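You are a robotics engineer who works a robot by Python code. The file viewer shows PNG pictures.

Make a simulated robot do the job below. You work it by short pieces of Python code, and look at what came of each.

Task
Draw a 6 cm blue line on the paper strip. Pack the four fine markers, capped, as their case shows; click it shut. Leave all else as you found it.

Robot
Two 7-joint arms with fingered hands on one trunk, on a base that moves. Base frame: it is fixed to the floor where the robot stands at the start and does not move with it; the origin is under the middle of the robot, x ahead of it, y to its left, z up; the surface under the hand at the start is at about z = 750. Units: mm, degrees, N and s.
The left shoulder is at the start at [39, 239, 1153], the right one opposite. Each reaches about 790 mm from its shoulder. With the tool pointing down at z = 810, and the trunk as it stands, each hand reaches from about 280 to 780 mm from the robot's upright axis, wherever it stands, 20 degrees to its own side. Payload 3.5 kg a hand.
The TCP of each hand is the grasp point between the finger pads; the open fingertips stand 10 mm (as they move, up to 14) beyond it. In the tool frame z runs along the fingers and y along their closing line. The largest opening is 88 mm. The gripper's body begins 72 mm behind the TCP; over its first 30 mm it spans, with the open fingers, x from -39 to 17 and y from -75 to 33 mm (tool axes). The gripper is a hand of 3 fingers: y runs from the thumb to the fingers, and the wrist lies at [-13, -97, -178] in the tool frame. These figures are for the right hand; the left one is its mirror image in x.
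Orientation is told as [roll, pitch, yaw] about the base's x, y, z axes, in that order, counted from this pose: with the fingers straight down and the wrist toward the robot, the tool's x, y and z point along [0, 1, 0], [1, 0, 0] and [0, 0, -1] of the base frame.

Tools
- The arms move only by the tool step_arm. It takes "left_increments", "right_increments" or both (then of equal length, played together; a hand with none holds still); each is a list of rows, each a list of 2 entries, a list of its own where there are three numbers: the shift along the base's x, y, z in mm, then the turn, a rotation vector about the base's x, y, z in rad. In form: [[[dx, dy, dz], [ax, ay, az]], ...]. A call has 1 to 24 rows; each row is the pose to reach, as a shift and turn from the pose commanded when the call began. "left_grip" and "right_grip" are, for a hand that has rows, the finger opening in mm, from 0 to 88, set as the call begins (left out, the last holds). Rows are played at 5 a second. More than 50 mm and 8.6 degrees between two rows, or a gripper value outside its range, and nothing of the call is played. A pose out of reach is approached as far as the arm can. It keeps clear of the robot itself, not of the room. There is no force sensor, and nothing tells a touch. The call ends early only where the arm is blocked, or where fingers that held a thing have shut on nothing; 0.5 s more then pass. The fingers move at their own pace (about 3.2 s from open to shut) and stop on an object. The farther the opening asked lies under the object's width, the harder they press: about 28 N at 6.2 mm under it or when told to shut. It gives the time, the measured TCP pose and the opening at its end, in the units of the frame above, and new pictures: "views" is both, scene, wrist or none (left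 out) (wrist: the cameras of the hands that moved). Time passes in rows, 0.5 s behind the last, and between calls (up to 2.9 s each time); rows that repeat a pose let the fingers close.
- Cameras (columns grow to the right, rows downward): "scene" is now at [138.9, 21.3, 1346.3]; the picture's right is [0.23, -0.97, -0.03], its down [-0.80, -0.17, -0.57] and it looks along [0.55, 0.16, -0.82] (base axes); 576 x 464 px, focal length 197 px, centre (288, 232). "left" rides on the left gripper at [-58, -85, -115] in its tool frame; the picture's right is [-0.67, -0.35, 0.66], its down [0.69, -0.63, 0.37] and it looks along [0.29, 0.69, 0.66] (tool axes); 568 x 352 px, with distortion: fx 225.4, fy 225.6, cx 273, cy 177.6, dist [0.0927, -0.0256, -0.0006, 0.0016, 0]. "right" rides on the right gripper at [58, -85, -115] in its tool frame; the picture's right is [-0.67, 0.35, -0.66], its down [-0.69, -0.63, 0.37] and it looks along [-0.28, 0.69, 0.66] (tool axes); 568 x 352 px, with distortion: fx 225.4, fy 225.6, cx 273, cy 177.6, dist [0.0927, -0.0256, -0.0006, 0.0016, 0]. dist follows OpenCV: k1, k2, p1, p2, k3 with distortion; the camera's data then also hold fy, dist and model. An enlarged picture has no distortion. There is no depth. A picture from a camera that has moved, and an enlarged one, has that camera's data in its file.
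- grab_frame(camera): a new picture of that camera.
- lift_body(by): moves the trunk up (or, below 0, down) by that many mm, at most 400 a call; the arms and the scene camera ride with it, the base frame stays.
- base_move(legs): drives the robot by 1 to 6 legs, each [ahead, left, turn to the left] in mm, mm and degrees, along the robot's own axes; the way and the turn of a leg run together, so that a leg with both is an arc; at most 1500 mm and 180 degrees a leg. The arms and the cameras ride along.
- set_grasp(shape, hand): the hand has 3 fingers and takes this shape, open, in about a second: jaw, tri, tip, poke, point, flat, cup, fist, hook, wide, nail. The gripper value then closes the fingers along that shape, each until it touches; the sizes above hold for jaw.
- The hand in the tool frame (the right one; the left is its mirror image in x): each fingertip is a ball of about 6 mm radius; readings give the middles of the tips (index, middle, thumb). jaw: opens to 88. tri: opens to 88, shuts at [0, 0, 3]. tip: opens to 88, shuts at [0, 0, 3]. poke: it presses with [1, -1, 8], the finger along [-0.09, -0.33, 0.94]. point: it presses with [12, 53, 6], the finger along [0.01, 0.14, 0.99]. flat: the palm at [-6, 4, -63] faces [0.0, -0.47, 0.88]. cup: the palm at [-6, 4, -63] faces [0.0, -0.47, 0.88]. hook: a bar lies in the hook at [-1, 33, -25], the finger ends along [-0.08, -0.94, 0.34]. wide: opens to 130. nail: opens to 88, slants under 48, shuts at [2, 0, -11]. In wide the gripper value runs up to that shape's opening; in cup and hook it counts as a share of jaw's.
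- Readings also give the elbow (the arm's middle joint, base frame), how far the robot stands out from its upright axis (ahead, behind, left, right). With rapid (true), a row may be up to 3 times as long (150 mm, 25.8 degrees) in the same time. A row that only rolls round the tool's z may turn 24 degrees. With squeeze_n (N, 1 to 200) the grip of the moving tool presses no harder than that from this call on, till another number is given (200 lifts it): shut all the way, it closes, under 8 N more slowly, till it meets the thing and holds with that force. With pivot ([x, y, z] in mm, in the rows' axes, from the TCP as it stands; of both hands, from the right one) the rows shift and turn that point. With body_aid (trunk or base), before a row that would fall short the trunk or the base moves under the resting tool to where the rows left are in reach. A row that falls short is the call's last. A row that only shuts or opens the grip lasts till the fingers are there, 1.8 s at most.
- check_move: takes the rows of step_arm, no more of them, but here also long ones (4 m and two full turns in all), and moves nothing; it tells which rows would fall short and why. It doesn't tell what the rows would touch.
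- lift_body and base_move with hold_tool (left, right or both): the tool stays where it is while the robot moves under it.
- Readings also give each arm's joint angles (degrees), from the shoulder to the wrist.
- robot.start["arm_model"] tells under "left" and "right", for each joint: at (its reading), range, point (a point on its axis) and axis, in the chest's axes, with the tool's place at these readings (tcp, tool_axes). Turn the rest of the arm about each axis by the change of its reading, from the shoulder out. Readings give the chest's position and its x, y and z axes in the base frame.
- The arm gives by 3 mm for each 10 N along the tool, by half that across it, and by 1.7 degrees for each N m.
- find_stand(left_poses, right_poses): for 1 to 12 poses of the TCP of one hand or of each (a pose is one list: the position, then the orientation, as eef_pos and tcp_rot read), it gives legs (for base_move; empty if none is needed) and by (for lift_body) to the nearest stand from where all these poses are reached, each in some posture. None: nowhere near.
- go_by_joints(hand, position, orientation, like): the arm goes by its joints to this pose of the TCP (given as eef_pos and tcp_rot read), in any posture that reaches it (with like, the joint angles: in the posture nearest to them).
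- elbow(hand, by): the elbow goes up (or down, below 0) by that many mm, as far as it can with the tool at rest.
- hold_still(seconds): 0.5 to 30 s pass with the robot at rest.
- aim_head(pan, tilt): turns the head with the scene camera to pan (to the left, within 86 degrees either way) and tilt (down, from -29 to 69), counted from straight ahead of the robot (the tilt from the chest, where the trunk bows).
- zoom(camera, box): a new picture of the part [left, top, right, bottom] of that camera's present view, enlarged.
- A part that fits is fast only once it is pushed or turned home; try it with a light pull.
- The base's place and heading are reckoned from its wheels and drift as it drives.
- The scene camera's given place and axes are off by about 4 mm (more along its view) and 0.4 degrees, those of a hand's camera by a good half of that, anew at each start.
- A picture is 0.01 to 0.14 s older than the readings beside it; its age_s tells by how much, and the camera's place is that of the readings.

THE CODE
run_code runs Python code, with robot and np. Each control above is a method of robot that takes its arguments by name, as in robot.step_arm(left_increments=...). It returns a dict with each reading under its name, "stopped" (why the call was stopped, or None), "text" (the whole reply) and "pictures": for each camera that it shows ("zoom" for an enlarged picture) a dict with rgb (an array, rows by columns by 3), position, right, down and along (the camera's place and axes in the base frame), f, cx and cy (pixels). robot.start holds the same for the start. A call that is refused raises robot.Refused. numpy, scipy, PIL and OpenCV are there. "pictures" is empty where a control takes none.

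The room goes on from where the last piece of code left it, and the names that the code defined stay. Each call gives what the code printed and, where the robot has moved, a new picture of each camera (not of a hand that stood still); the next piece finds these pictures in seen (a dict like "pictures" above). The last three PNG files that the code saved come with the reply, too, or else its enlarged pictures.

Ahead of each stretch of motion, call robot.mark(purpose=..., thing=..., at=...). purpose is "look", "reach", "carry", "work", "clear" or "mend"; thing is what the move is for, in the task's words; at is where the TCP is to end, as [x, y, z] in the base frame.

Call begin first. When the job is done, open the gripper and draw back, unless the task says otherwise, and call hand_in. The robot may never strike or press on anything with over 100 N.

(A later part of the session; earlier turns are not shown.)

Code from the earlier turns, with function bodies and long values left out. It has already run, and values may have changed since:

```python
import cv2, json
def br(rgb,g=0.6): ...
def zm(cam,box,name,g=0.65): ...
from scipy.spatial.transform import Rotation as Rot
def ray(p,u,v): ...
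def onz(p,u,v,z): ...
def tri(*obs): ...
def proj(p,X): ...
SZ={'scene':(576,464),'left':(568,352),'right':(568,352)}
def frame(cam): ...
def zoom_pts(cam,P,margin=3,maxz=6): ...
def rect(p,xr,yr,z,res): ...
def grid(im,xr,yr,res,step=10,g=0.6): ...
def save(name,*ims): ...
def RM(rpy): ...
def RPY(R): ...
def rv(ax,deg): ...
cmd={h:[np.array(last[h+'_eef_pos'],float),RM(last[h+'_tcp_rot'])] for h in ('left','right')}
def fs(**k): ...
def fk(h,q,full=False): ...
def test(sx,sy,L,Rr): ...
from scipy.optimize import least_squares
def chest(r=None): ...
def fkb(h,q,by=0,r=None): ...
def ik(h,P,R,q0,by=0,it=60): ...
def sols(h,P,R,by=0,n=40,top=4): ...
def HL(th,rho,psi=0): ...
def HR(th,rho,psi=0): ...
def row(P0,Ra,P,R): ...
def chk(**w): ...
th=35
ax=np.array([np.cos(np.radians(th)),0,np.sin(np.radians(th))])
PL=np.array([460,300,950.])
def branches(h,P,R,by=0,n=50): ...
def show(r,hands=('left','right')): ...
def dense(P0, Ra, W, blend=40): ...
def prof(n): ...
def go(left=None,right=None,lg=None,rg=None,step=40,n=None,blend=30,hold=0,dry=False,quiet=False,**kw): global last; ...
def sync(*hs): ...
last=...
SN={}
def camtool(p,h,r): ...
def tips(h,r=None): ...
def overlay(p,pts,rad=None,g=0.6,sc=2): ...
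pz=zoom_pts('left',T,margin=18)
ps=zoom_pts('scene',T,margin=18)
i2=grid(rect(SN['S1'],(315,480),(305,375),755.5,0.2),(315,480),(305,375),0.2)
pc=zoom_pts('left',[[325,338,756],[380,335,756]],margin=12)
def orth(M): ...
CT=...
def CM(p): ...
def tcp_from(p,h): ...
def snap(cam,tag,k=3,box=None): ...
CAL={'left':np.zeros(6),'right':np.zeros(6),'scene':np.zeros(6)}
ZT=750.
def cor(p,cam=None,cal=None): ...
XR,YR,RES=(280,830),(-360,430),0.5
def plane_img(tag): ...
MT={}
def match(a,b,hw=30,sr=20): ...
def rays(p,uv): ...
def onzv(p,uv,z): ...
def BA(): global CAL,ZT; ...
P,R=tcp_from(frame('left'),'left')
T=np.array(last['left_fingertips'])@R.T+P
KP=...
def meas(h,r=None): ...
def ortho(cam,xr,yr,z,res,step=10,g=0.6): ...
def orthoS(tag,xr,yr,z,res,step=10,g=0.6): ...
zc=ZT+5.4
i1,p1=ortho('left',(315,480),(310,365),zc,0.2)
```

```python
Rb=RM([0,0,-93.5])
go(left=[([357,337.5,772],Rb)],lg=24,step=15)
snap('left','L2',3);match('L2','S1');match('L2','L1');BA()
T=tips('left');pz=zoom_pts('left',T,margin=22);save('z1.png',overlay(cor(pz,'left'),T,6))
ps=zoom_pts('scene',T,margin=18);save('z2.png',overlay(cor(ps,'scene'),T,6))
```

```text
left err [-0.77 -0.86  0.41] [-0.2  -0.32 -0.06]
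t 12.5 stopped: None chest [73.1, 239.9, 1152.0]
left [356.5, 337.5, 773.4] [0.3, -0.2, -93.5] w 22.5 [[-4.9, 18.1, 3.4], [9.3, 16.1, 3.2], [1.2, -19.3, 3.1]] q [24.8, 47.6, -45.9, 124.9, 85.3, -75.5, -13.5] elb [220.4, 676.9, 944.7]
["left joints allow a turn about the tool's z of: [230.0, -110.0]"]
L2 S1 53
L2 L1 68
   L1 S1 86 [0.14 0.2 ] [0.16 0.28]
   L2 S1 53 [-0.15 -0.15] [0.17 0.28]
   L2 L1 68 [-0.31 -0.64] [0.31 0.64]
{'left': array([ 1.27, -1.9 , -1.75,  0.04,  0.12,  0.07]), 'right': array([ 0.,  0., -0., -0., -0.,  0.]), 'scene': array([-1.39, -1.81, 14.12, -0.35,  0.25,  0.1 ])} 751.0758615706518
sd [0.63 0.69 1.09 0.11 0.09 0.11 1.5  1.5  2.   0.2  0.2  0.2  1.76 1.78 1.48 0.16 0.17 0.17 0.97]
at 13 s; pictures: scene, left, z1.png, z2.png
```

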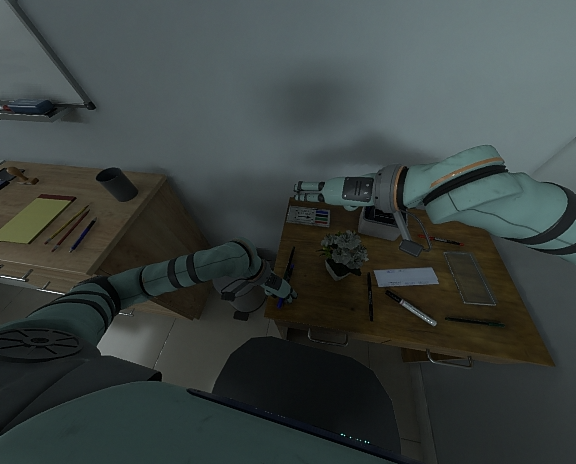

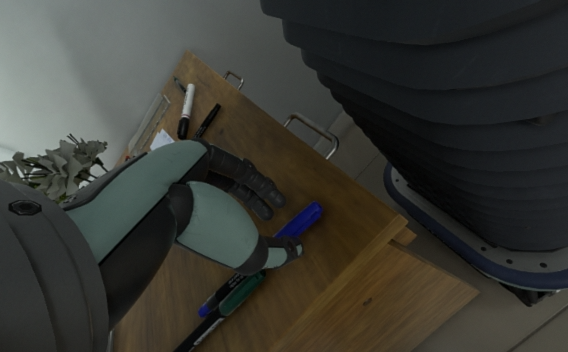

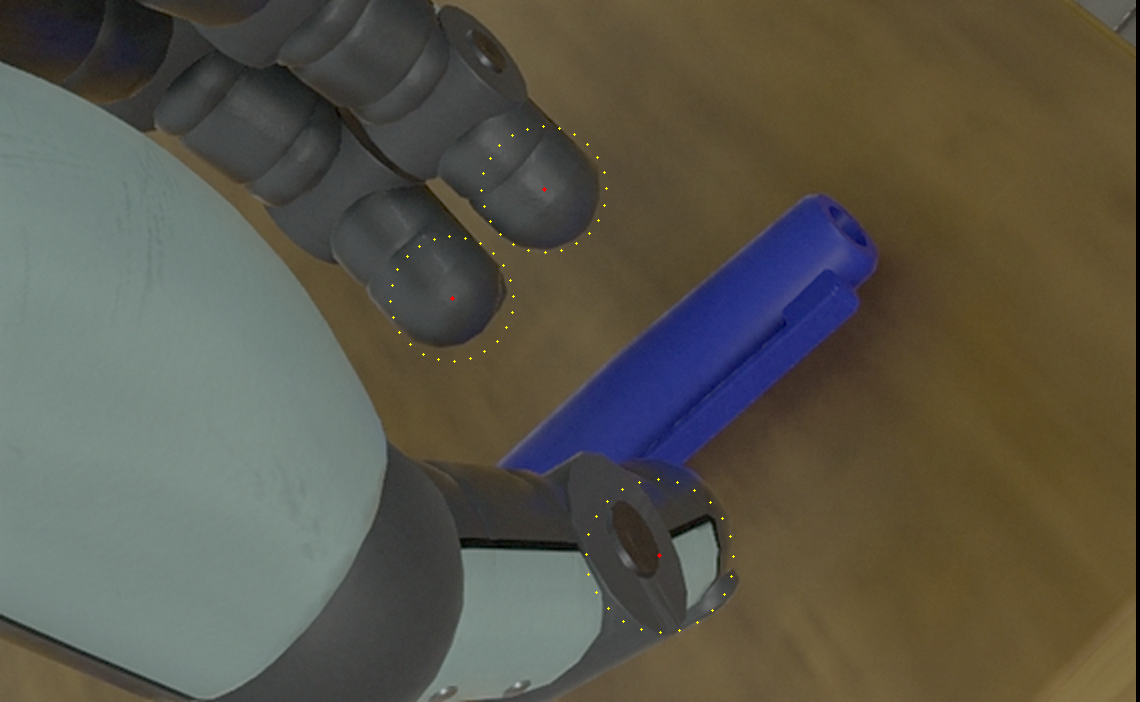

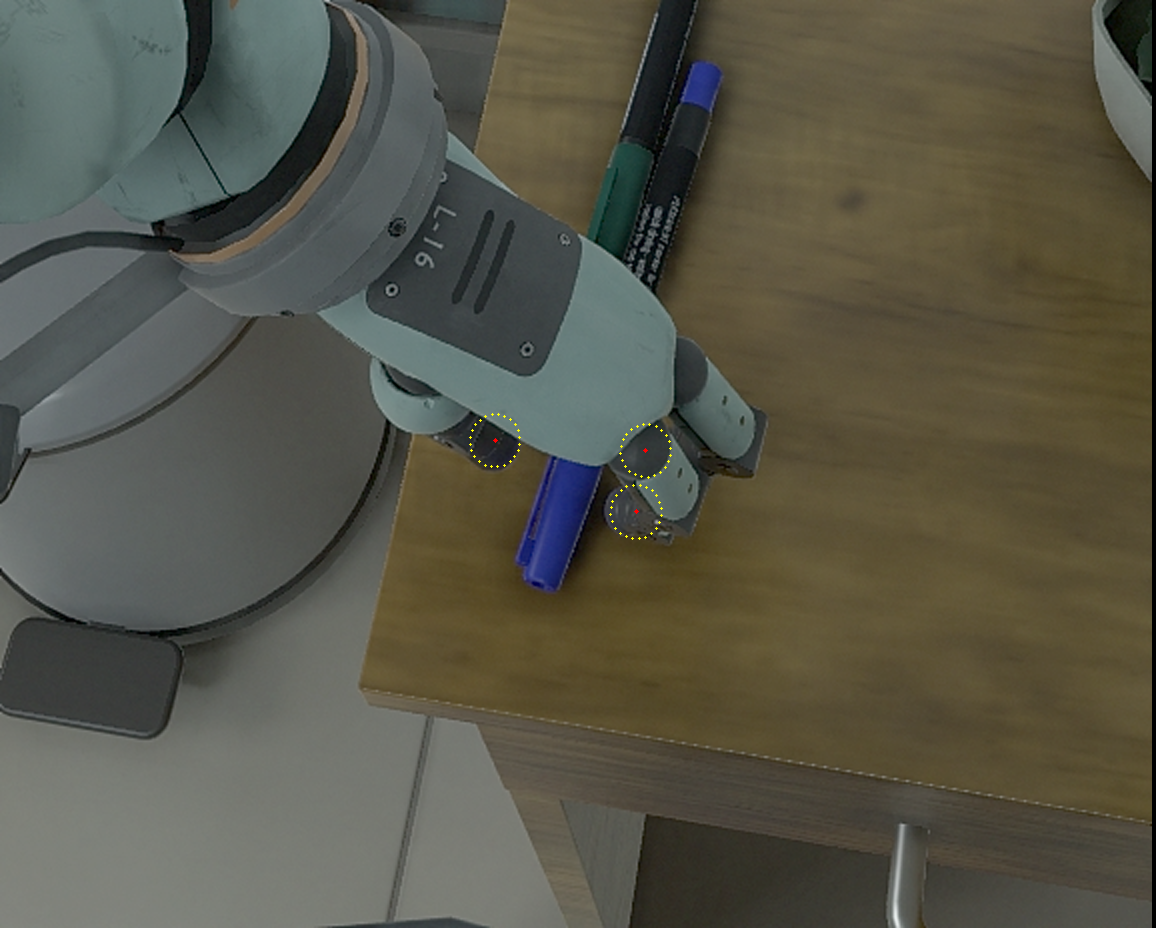

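```python
PV={}
def cor(p,cam=None,cal=None,pv=None):
    cam=cam or p['cam']; c=(cal or CAL)[cam].copy(); C=CM(p); q=dict(p)
    for t_,s_ in SN.items():
        if s_['cam']==cam and np.allclose(s_['position'],p['position'],atol=0.01) and t_ in (pv or PV) and (p.get('tag') in (None,t_)):
            e=(pv or PV)[t_]; cc=c+e
            c0=cc
    c=locals().get('c0',c)
    q['position']=p['position']+C@c[:3]; C2=C@Rot.from_rotvec(np.radians(c[3:])).as_matrix()
    q['right'],q['down'],q['along']=C2.T; q['cam']=cam; return q
def BA(v=True):
    global CAL,ZT,PV
    tags=sorted({t for k,m in MT.items() if len(m)>=3 for t in k})
    for t in SN: SN[t]['tag']=t
    def un(x): return {'left':x[:6],'right':x[6:12],'scene':x[12:18]},750+x[18],{t:x[19+6*i:25+6*i] for i,t in enumerate(tags)}
    def res(x,v=False):
        cal,zt,pv=un(x); o=[x[:12]/np.tile([1.5,1.5,2,.2,.2,.2],2),x[12:18]/[2.5,2.5,5,.3,.3,.3],[x[18]/3],x[19:]/np.tile([.6,.6,.6,.12,.12,.12],len(tags))]
        cs={t:cor(SN[t],cal=cal,pv=pv) for t in tags}
        for (a,b),m in MT.items():
            if len(m)<3: continue
            e=(onzv(cs[a],m[:,:2],zt)-onzv(cs[b],m[:,2:],zt))[:,:2]
            if v: print('  ',a,b,len(m),np.median(e,0),np.median(np.abs(e),0))
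            e=e/np.sqrt(1+(np.linalg.norm(e,axis=1,keepdims=True)/0.5))
            o.append((e/[0.15,0.3]).ravel()/np.sqrt(max(1,len(m)/25)))
        for p_,cam,uv,Pw,sg in KP:
            if len(Pw)==2:   # point fixed in the camera's own tool frame
                Pt,Rt=tcp_from(p_,cam); Pw=Pt+Rt@Pw[1]
            o_,d=ray(cor(p_,cam,cal,{'_':0}),*uv); e=np.cross(d,Pw-o_); o.append(e/sg)
        return np.concatenate(o)
    x0=np.concatenate([CAL['left'],CAL['right'],CAL['scene'],[ZT-750]]+[PV.get(t,np.zeros(6)) for t in tags])
    s=least_squares(res,x0,max_nfev=15); res(s.x,v)
    CAL,ZT,PV=un(s.x); sd=np.sqrt(np.diag(np.linalg.inv(s.jac.T@s.jac)))
    print(CAL,ZT,'sd z',sd[18])
    if v: print(PV)
KP+=[(pz,'left',(540/2,190/2),T[0],1.0),(pz,'left',(446/2,289/2),T[1],1.0),(pz,'left',(652/2,536/2),T[2],1.3),(ps,'scene',(493/2,444/2),T[2],1.3),(ps,'scene',(631/2,513/2),T[0],1.3)]
BA()
def true_tcp(h,tag):
    q=cor(SN[tag]); c=CAL[h]; C=CM(q)@Rot.from_rotvec(np.radians(c[3:])).as_matrix().T
    R=C@CT[h][1].T; return q['position']-C@c[:3]-R@CT[h][0],R
P,R=true_tcp('left','L2');print(P,RPY(R),'height',P[2]-ZT)
zc=ZT+5.4
save('z1.png',orthoS('L2',(315,480),(310,365),zc,0.2),orthoS('L1',(315,480),(310,365),zc,0.2),orthoS('S1',(315,480),(310,365),zc,0.2))
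print(tri((cor(pc,'left'),1078-708,110),(cor(pz,'left'),847/2,226/2),(cor(ps,'scene'),541/2,586/2)))
```

```text
L1 S1 86 [-0.01 -0.01] [0.05 0.12]
   L2 S1 53 [ 0.01 -0.  ] [0.03 0.15]
   L2 L1 68 [ 0.   -0.02] [0.03 0.14]
{'left': array([ 1.65, -1.77, -2.14, -0.06,  0.05,  0.08]), 'right': array([-0.,  0.,  0., -0.,  0., -0.]), 'scene': array([-0.53, -1.87,  7.  , -0.09,  0.23,  0.08])} 748.4761064414278 sd z 1.4439689842934689
{'L1': array([-0.18, -0.44,  0.25, -0.01, -0.01,  0.07]), 'L2': array([ 0.23,  0.27, -0.37, -0.03,  0.  , -0.04]), 'S1': array([ 0.05, -0.12,  0.13, -0.01,  0.06, -0.  ])}
[356.22 337.22 772.36] [  0.31  -0.17 -93.52] height 23.88530818913125
(array([332.57, 337.51, 754.46]), [0.3, 0.1, 0.4])
at 13 s; pictures: z1.png
```

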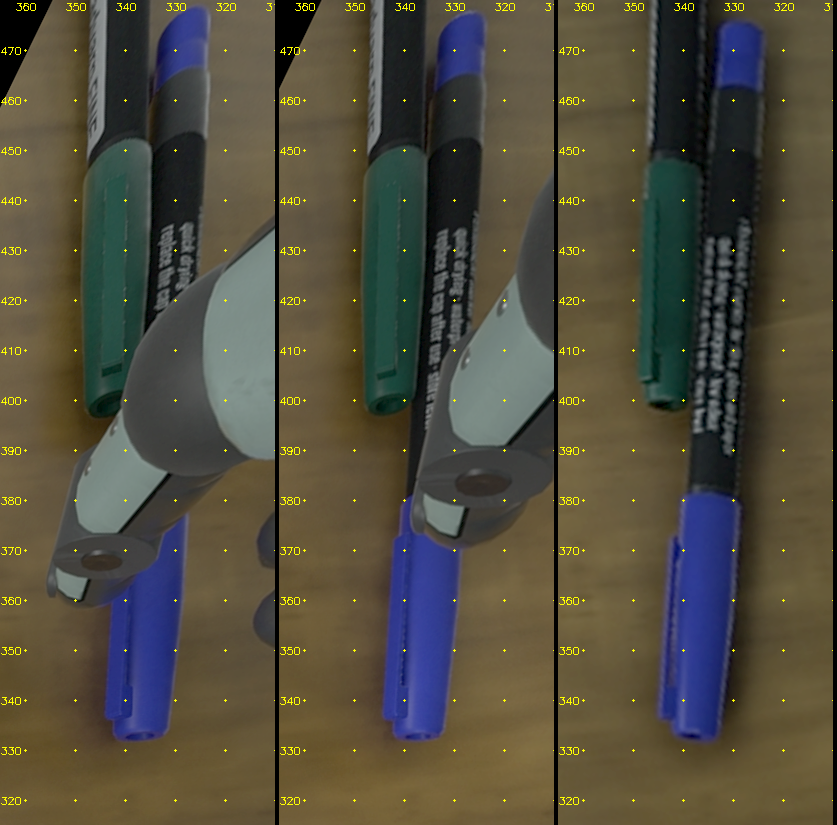

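```python
def rel(h,d,R=None): return [(cmd[h][0]+np.array(d,float),cmd[h][1] if R is None else R)]
go(left=rel('left',[0.5,0,-14]),step=6)
snap('left','L3',3);match('L3','S1');match('L3','L1');match('L3','L2');BA()
P,R=true_tcp('left','L3');print(P,RPY(R),'height',P[2]-ZT)
T=tips('left');pz=zoom_pts('left',T,margin=22);save('z1.png',overlay(cor(pz,'left'),T,6))
```

```text
left err [-1.04 -0.89  2.08] [-0.3  -0.23  0.01]
t 13.6 stopped: None chest [72.9, 239.9, 1152.1]
left [357.8, 337.9, 759.3] [0.3, -0.3, -93.5] w 22.6 [[-4.9, 18.1, 3.4], [9.3, 16.1, 3.2], [1.2, -19.3, 3.1]] q [24.0, 46.4, -46.5, 122.6, 84.2, -74.3, -15.8] elb [217.7, 672.3, 940.5]
["left joints allow a turn about the tool's z of: [230.0, -110.0]"]
L3 S1 39
L3 L1 48
L3 L2 56
   L1 S1 86 [-0.   -0.05] [0.05 0.13]
   L2 S1 53 [ 0.   -0.02] [0.03 0.12]
   L2 L1 68 [-0.   -0.01] [0.04 0.13]
   L3 S1 39 [0.01 0.05] [0.02 0.11]
   L3 L1 48 [0.01 0.01] [0.04 0.16]
   L3 L2 56 [-0.    0.03] [0.03 0.16]
{'left': array([ 1.57, -1.75, -1.61, -0.08,  0.08,  0.09]), 'right': array([ 0., -0.,  0.,  0., -0.,  0.]), 'scene': array([-0.51, -1.91,  9.44, -0.17,  0.21,  0.09])} 749.29568620401 sd z 1.3388210050349691
{'L1': array([-0.01, -0.55, -0.04,  0.02, -0.01,  0.04]), 'L2': array([ 0.33, -0.01, -0.8 , -0.01, -0.02, -0.06]), 'L3': array([-0.29,  0.36,  0.79, -0.05,  0.03,  0.05]), 'S1': array([-0.03, -0.11,  0.16, -0.03,  0.03,  0.01])}
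[357.16 336.27 759.55] [  0.28  -0.21 -93.5 ] height 10.25359660023571
at 14 s; pictures: scene, left, z1.png
```

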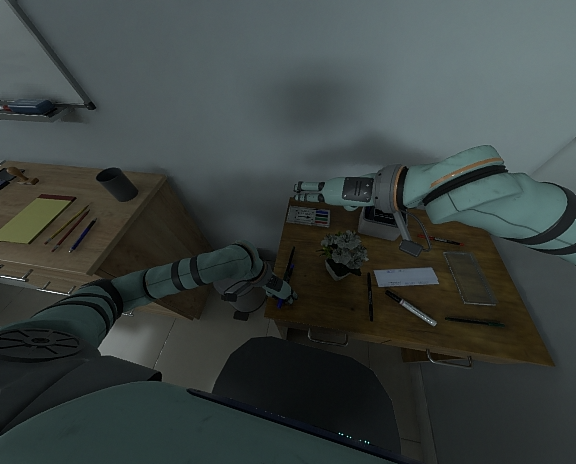

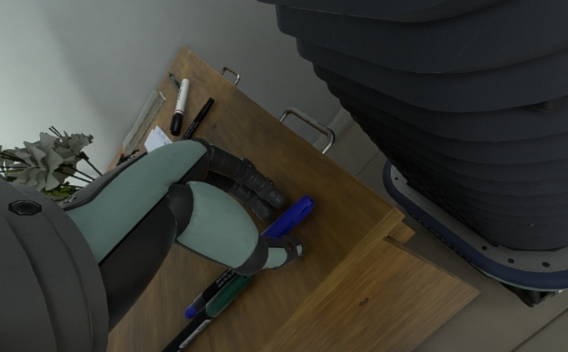

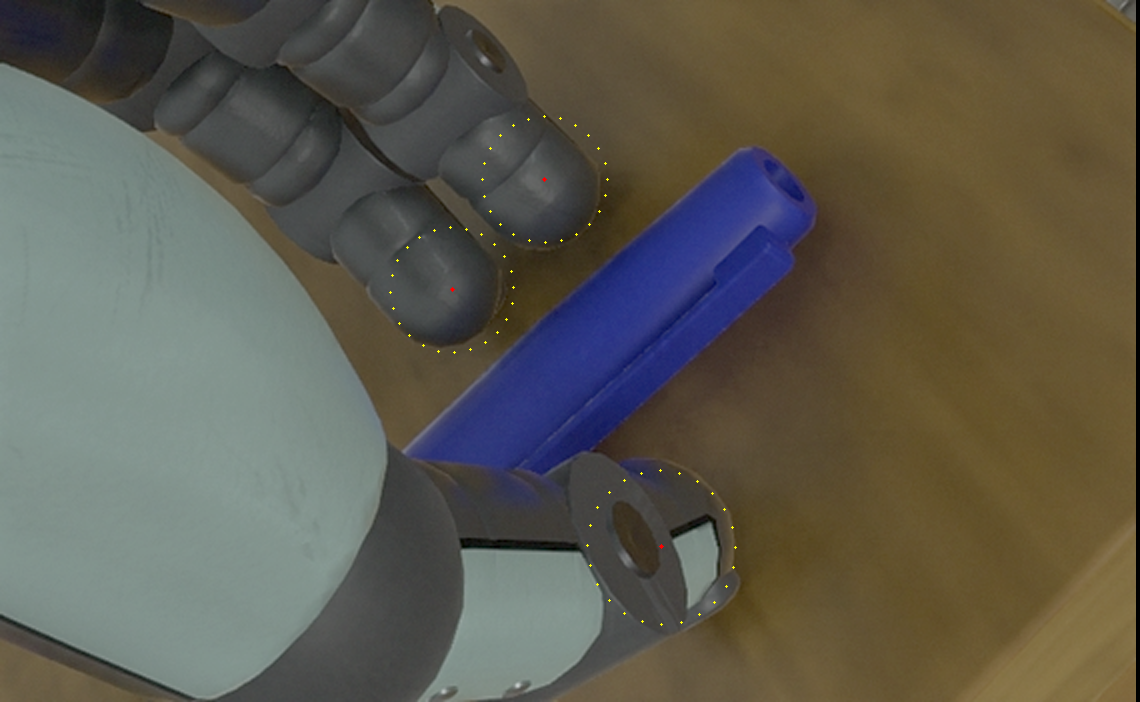

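```python
go(left=rel('left',[0,0.5,-1.0]),n=1,hold=5,lg=0)
T=tips('left');pz=zoom_pts('left',T,margin=28);save('z1.png',overlay(cor(pz,'left'),T,6))
ps=zoom_pts('scene',T,margin=18);save('z2.png',overlay(cor(ps,'scene'),T,6))
```

```text
left err [-1.26 -0.64  3.07] [-0.16 -0.35 -0.03]
t 15.2 stopped: None chest [72.1, 240.4, 1151.7]
left [357.1, 337.3, 760.3] [0.3, -0.1, -93.5] w 4.4 [[-4.6, 6.6, 3.4], [6.8, 6.9, 2.5], [1.2, -12.2, 2.8]] q [24.1, 46.6, -46.6, 122.6, 84.2, -74.3, -15.8] elb [218.5, 677.4, 941.6]
["left joints allow a turn about the tool's z of: [230.0, -110.0]"]
at 15 s; pictures: scene, left, z1.png, z2.png
```

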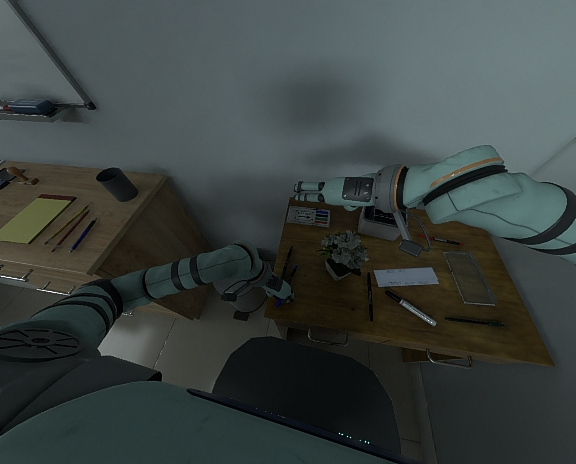

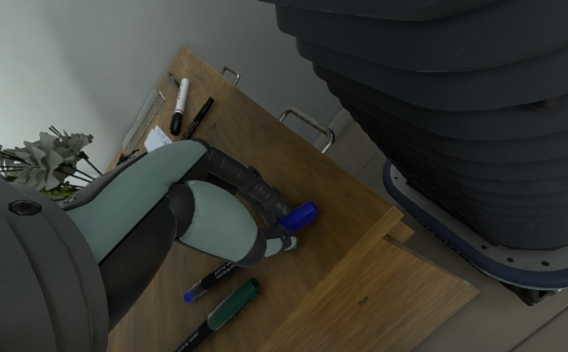

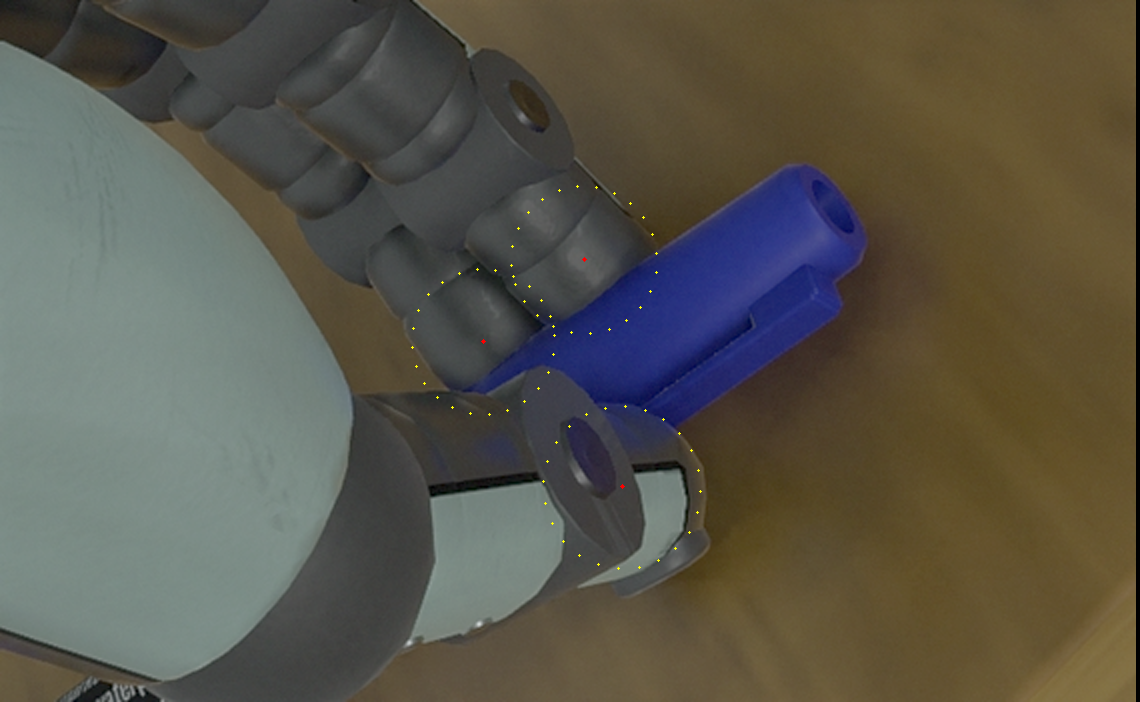

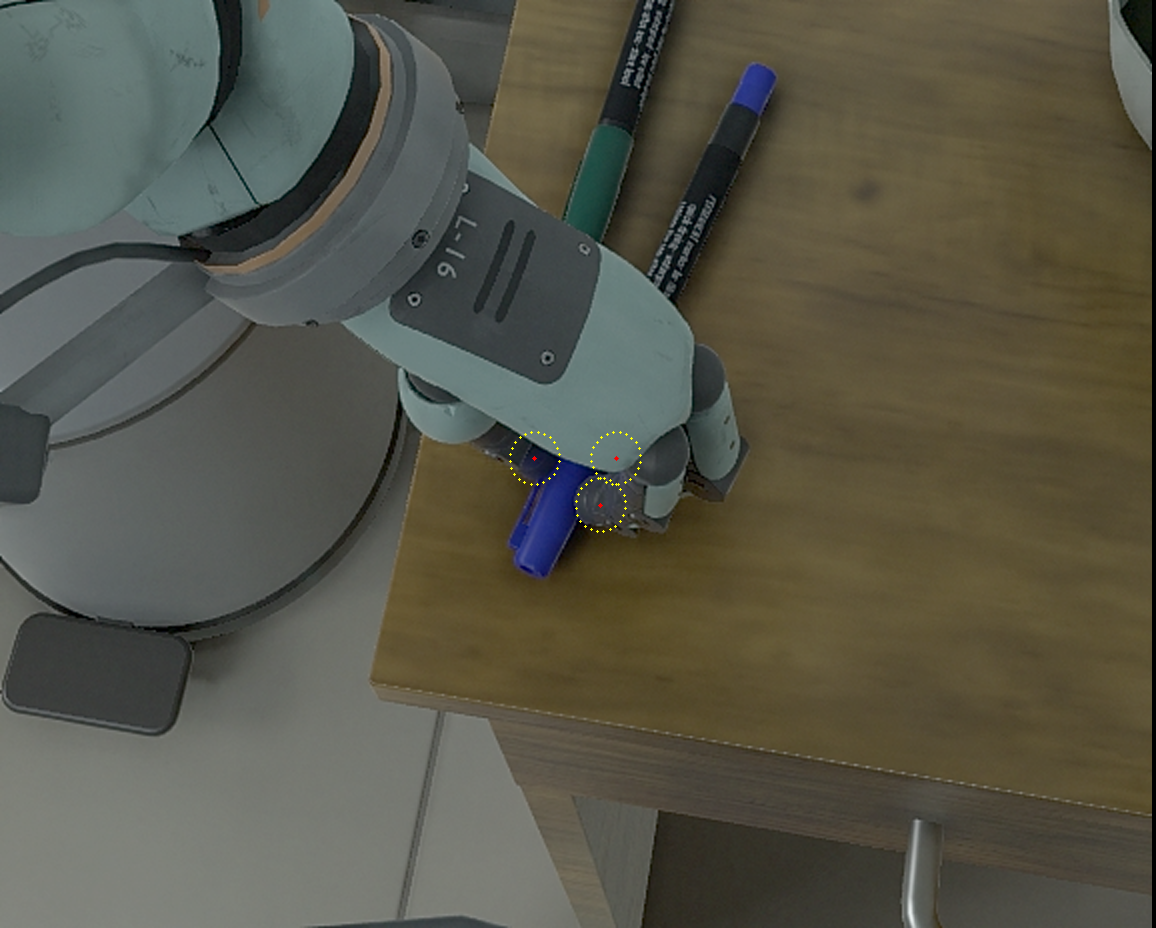

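```python
snap('left','L4',3);match('L4','L1');match('L4','L3');BA(False)
P,R=true_tcp('left','L4');print(P,RPY(R),'height',P[2]-ZT, true_tcp('left','L3')[0])
zc=ZT+5.6
i2,p2=ortho('scene',(315,560),(290,385),zc,0.25)
save('z1.png',orthoS('L4',(315,560),(290,385),zc,0.25),i2)
pg=zoom_pts('left',[[395,350,755],[480,310,755],[480,355,755]],margin=10);save('z2.png',overlay(pg,[[0,0,0]]))
```

```text
L4 L1 45
L4 L3 58
{'left': array([ 1.53, -1.74, -1.41, -0.09,  0.09,  0.09]), 'right': array([-0.,  0.,  0.,  0.,  0.,  0.]), 'scene': array([-0.43, -1.67, 10.4 , -0.18,  0.2 ,  0.11])} 749.6518137709189 sd z 1.2922449072711086
[356.93 337.01 759.61] [  0.37  -0.16 -93.49] height 9.960665876034682 [356.92 336.36 759.75]
at 15 s; pictures: z1.png, z2.png
```

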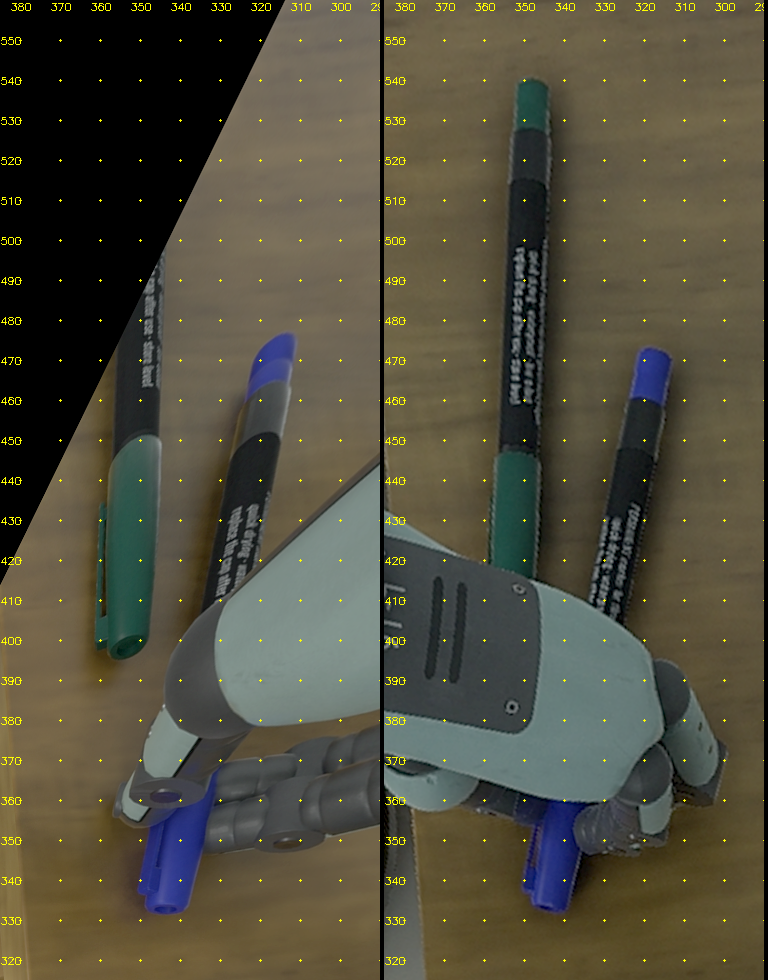

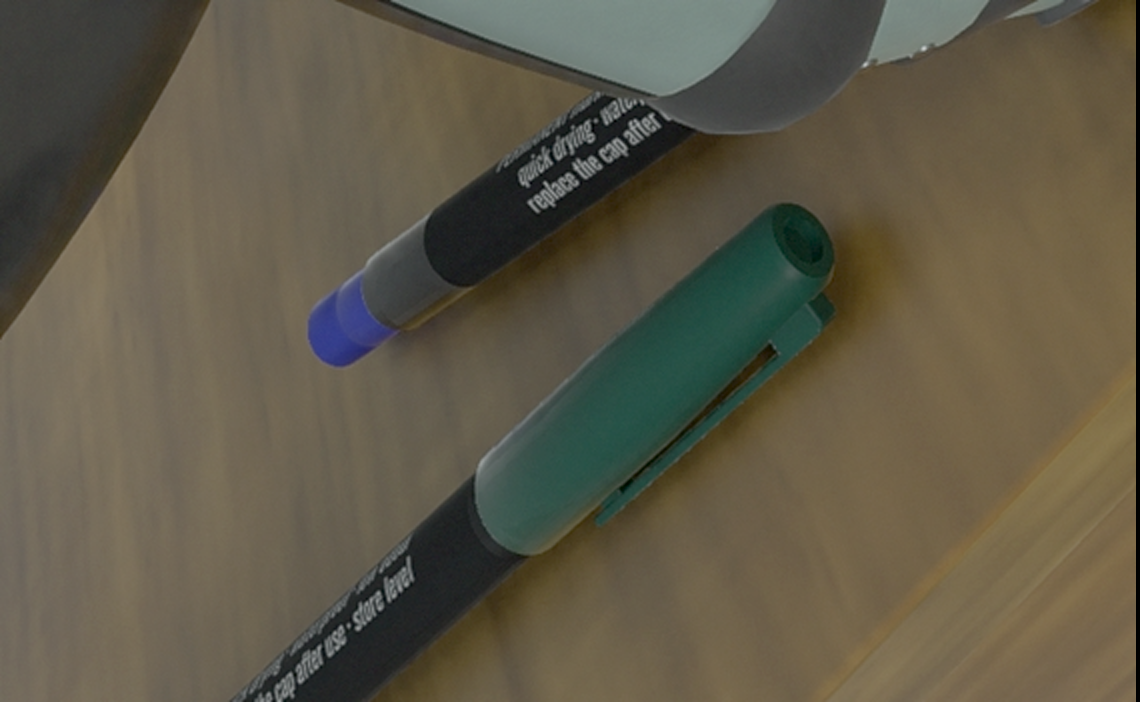

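```python
capL=R.T@(np.array([333,343.3,zc])-P); dL=R.T@np.array([140,-25.8,-0.5]); dL/=np.linalg.norm(dL); print(capL,dL)
def align(a,b):
    a=a/np.linalg.norm(a);b=b/np.linalg.norm(b);v=np.cross(a,b);s=np.linalg.norm(v)
    return np.eye(3) if s<1e-9 else Rot.from_rotvec(v/s*np.arctan2(s,a@b)).as_matrix()
RL=align(HL(th,20)@dL,ax)@HL(th,20)
cmd['left'][0]=np.array([356.9,337,758.6])
robot.mark(purpose='carry',thing='blue fine marker',at=[float(v) for v in PL])
W=[([357,337,810],Rb),(PL,RL)]
r=go(left=W,dry=True,step=30)
if 'every row' in r['text']:
    go(left=W,step=30)
    P,R=meas('left'); A=P+R@capL; B=A+143*R@dL
    pL=zoom_pts('left',[A,B],margin=12);pS=zoom_pts('scene',[A,B],margin=12);pR=zoom_pts('right',[A,B],margin=12)
    for n,p_,c_ in (('z1.png',pL,'left'),('z2.png',pS,'scene'),('z3.png',pR,'right')): save(n,overlay(cor(p_,c_),[A,A+48*R@dL,B],4.5))
```

```text
[-24.29  -4.83   4.19] [0.99 0.12 0.01]
12 rows: every row is in reach
left fingertips at the last pose, as now bent (base frame): [[457.0, 294.0, 946.0], [465.0, 293.0, 953.0], [464.0, 311.0, 944.0]]
left err [ -77.04   27.17 -106.98] [17.1  24.87 -3.06]
t 16.9 stopped: stopped in row 5 (left hand): the held thing left the tool; the commanded pose is now the measured one chest [74.5, 240.6, 1151.0]
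left [383.7, 327.6, 844.5] [8.8, -4.9, -93.0] w 0.0 [[-4.5, 1.5, 2.8], [8.8, 5.5, 3.4], [2.7, -2.4, 2.3]] q [28.1, 50.1, -39.8, 132.6, 86.0, -74.1, -10.4] elb [234.2, 687.8, 963.3]
["left joints allow a turn about the tool's z of: [70.0, -90.0]", 'stopped in row 5 (left hand): the held thing left the tool; the commanded pose is now the measured one']
at 17 s; pictures: scene, left, z1.png, z2.png, z3.png
```

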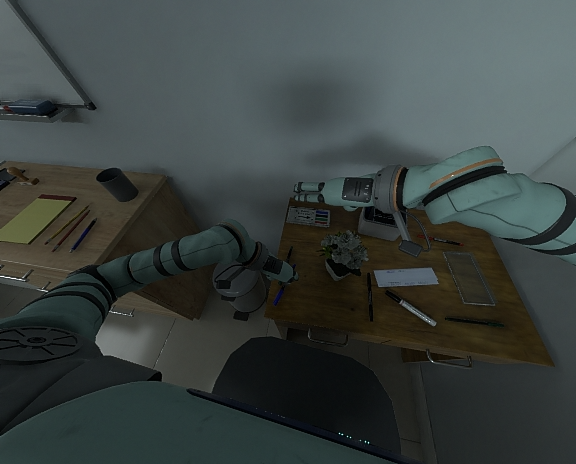

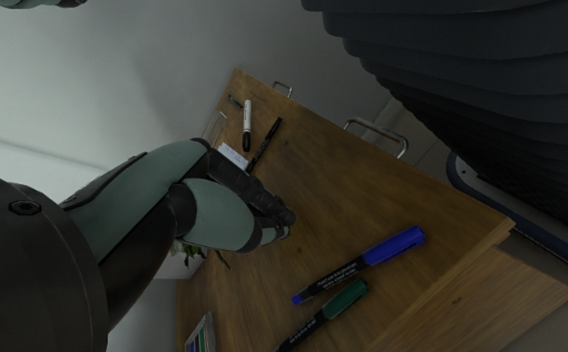

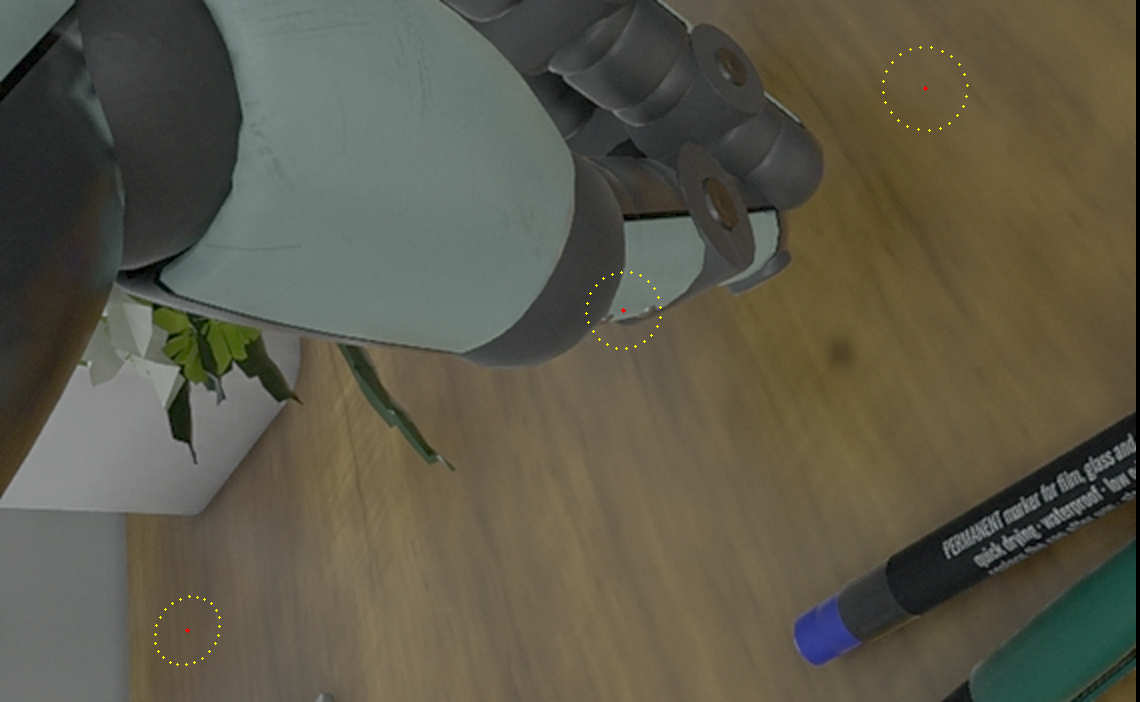

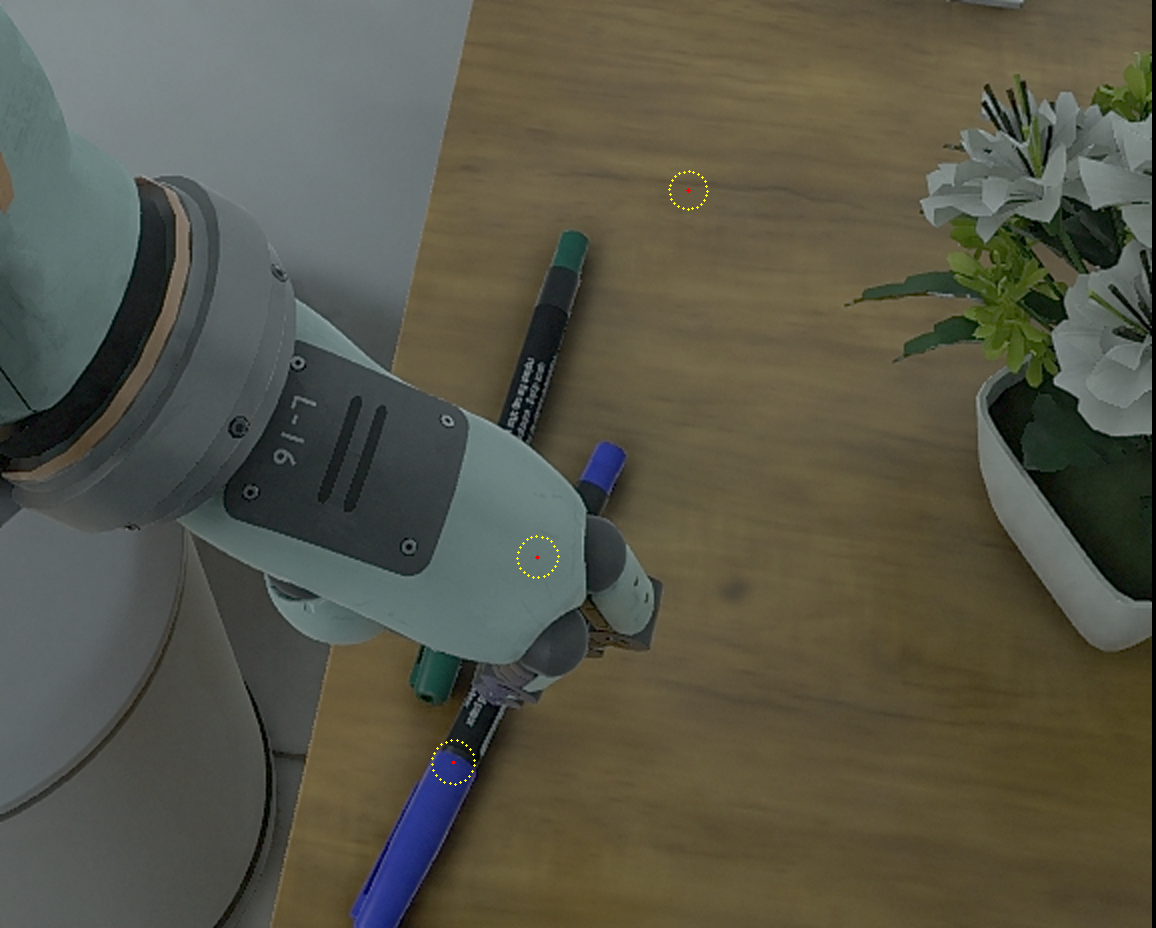

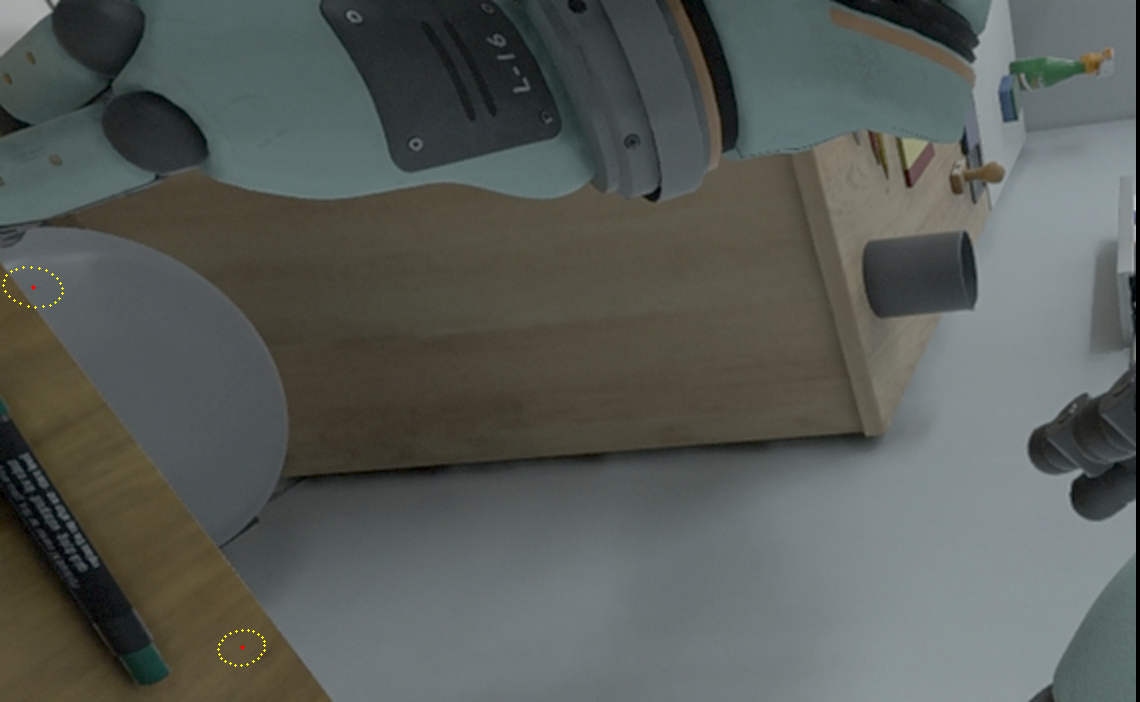

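```python
snap('left','L5',3);match('L5','L1');match('L5','S1');BA(False)
zc=ZT+5.6
i2,p2=ortho('scene',(315,560),(300,385),zc,0.25)
save('z1.png',orthoS('L5',(315,560),(300,385),zc,0.25),i2)
robot.mark(purpose='mend',thing='blue fine marker',at=[358,342,750])
last=robot.set_grasp(shape='nail',hand='left');show(last,['left'])
```

```text
L5 L1 124
L5 S1 186
{'left': array([ 1.48, -1.83, -2.07, -0.08,  0.1 ,  0.1 ]), 'right': array([ 0., -0.,  0., -0.,  0., -0.]), 'scene': array([-0.01, -1.39, 10.06, -0.15,  0.17,  0.15])} 750.3062197471903 sd z 1.256166235471072
t 18.3 stopped: None chest [74.4, 240.7, 1151.0]
left [383.5, 327.8, 844.9] [8.8, -4.9, -93.0] w 77.8 [[-2.1, 49.0, 3.7], [6.7, -3.9, -37.7], [1.6, -47.3, 2.1]] q [28.2, 50.2, -39.8, 132.6, 86.0, -74.1, -10.3] elb [239.0, 685.9, 965.0]
at 18 s; pictures: scene, left, z1.png
```

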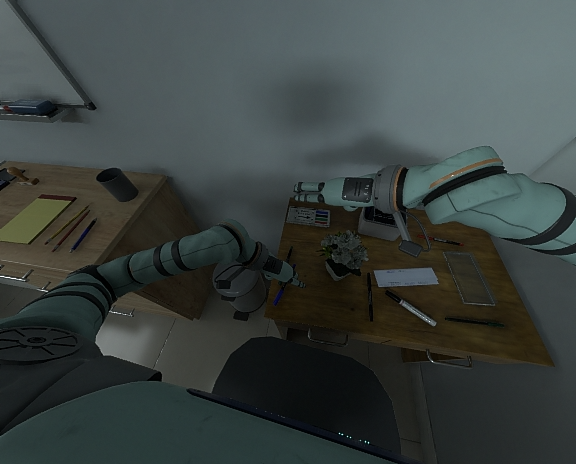

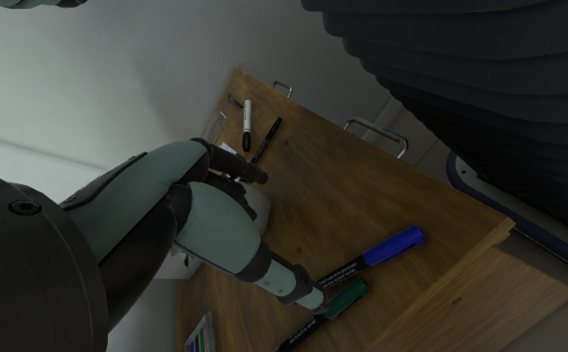

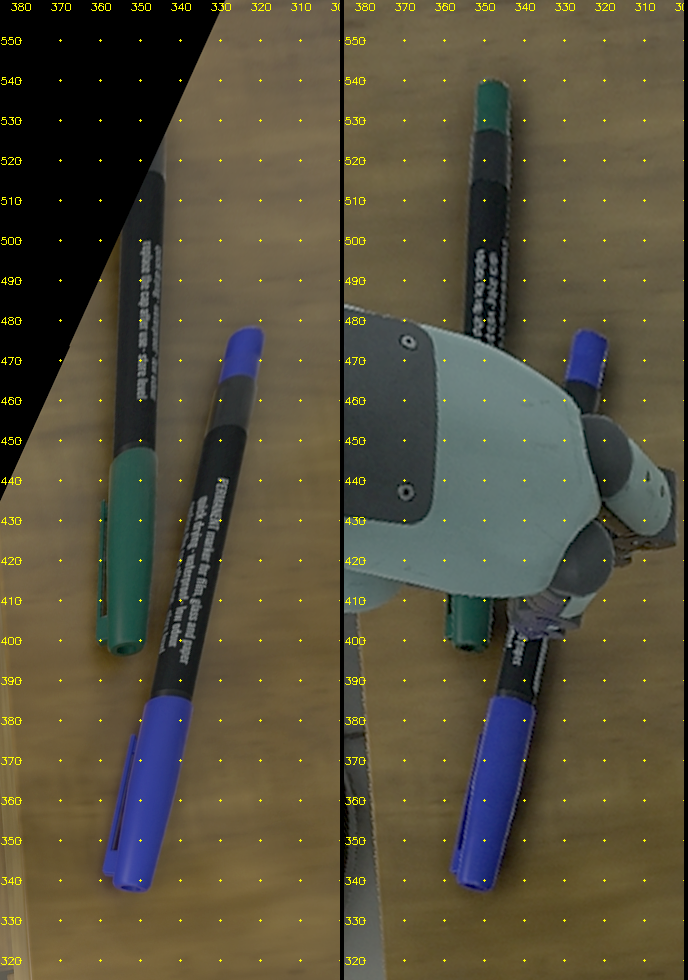

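```python
sync('left')
A0=np.array([337.5,352.3,zc]); d0=np.array([140.5,-29,0.]); d0/=np.linalg.norm(d0)
Rb=RM([0,0,-101.7]); G=A0+32*d0
go(left=[([G[0]+1,G[1]+0.5,768],Rb)],lg=26,step=12,hold=2)
snap('left','L6',3);match('L6','L5');match('L6','L2');BA(False)
P,R=true_tcp('left','L6');print(P,RPY(R),'height',P[2]-ZT)
T=tips('left');pz=zoom_pts('left',T[[0,2]],margin=28);save('z1.png',overlay(cor(pz,'left'),T,6))
ps=zoom_pts('scene',T,margin=18);save('z2.png',overlay(cor(ps,'scene'),T,6))
```

```text
left err [ 0.66  0.71 -1.56] [-0.05  0.06 -0.04]
t 20.9 stopped: None chest [74.5, 240.7, 1151.0]
left [370.9, 348.5, 768.0] [-0.1, -0.1, -101.9] w 26.8 [[-1.7, 19.2, -11.0], [6.8, -3.3, -40.0], [-1.1, -20.1, -11.9]] q [29.5, 48.4, -47.8, 118.7, 94.8, -76.4, -25.1] elb [242.7, 680.8, 957.7]
["left joints allow a turn about the tool's z of: [220.0, -130.0]"]
L6 L5 63
L6 L2 54
{'left': array([ 1.5 , -1.81, -2.06, -0.08,  0.09,  0.11]), 'right': array([ 0.,  0., -0., -0.,  0.,  0.]), 'scene': array([ 0.09, -1.35, 10.14, -0.15,  0.15,  0.14])} 750.221872387444 sd z 1.186644761151787
[370.5  346.65 766.84] [   0.02   -0.1  -101.8 ] height 16.616691151646478
at 21 s; pictures: scene, left, z1.png, z2.png
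```

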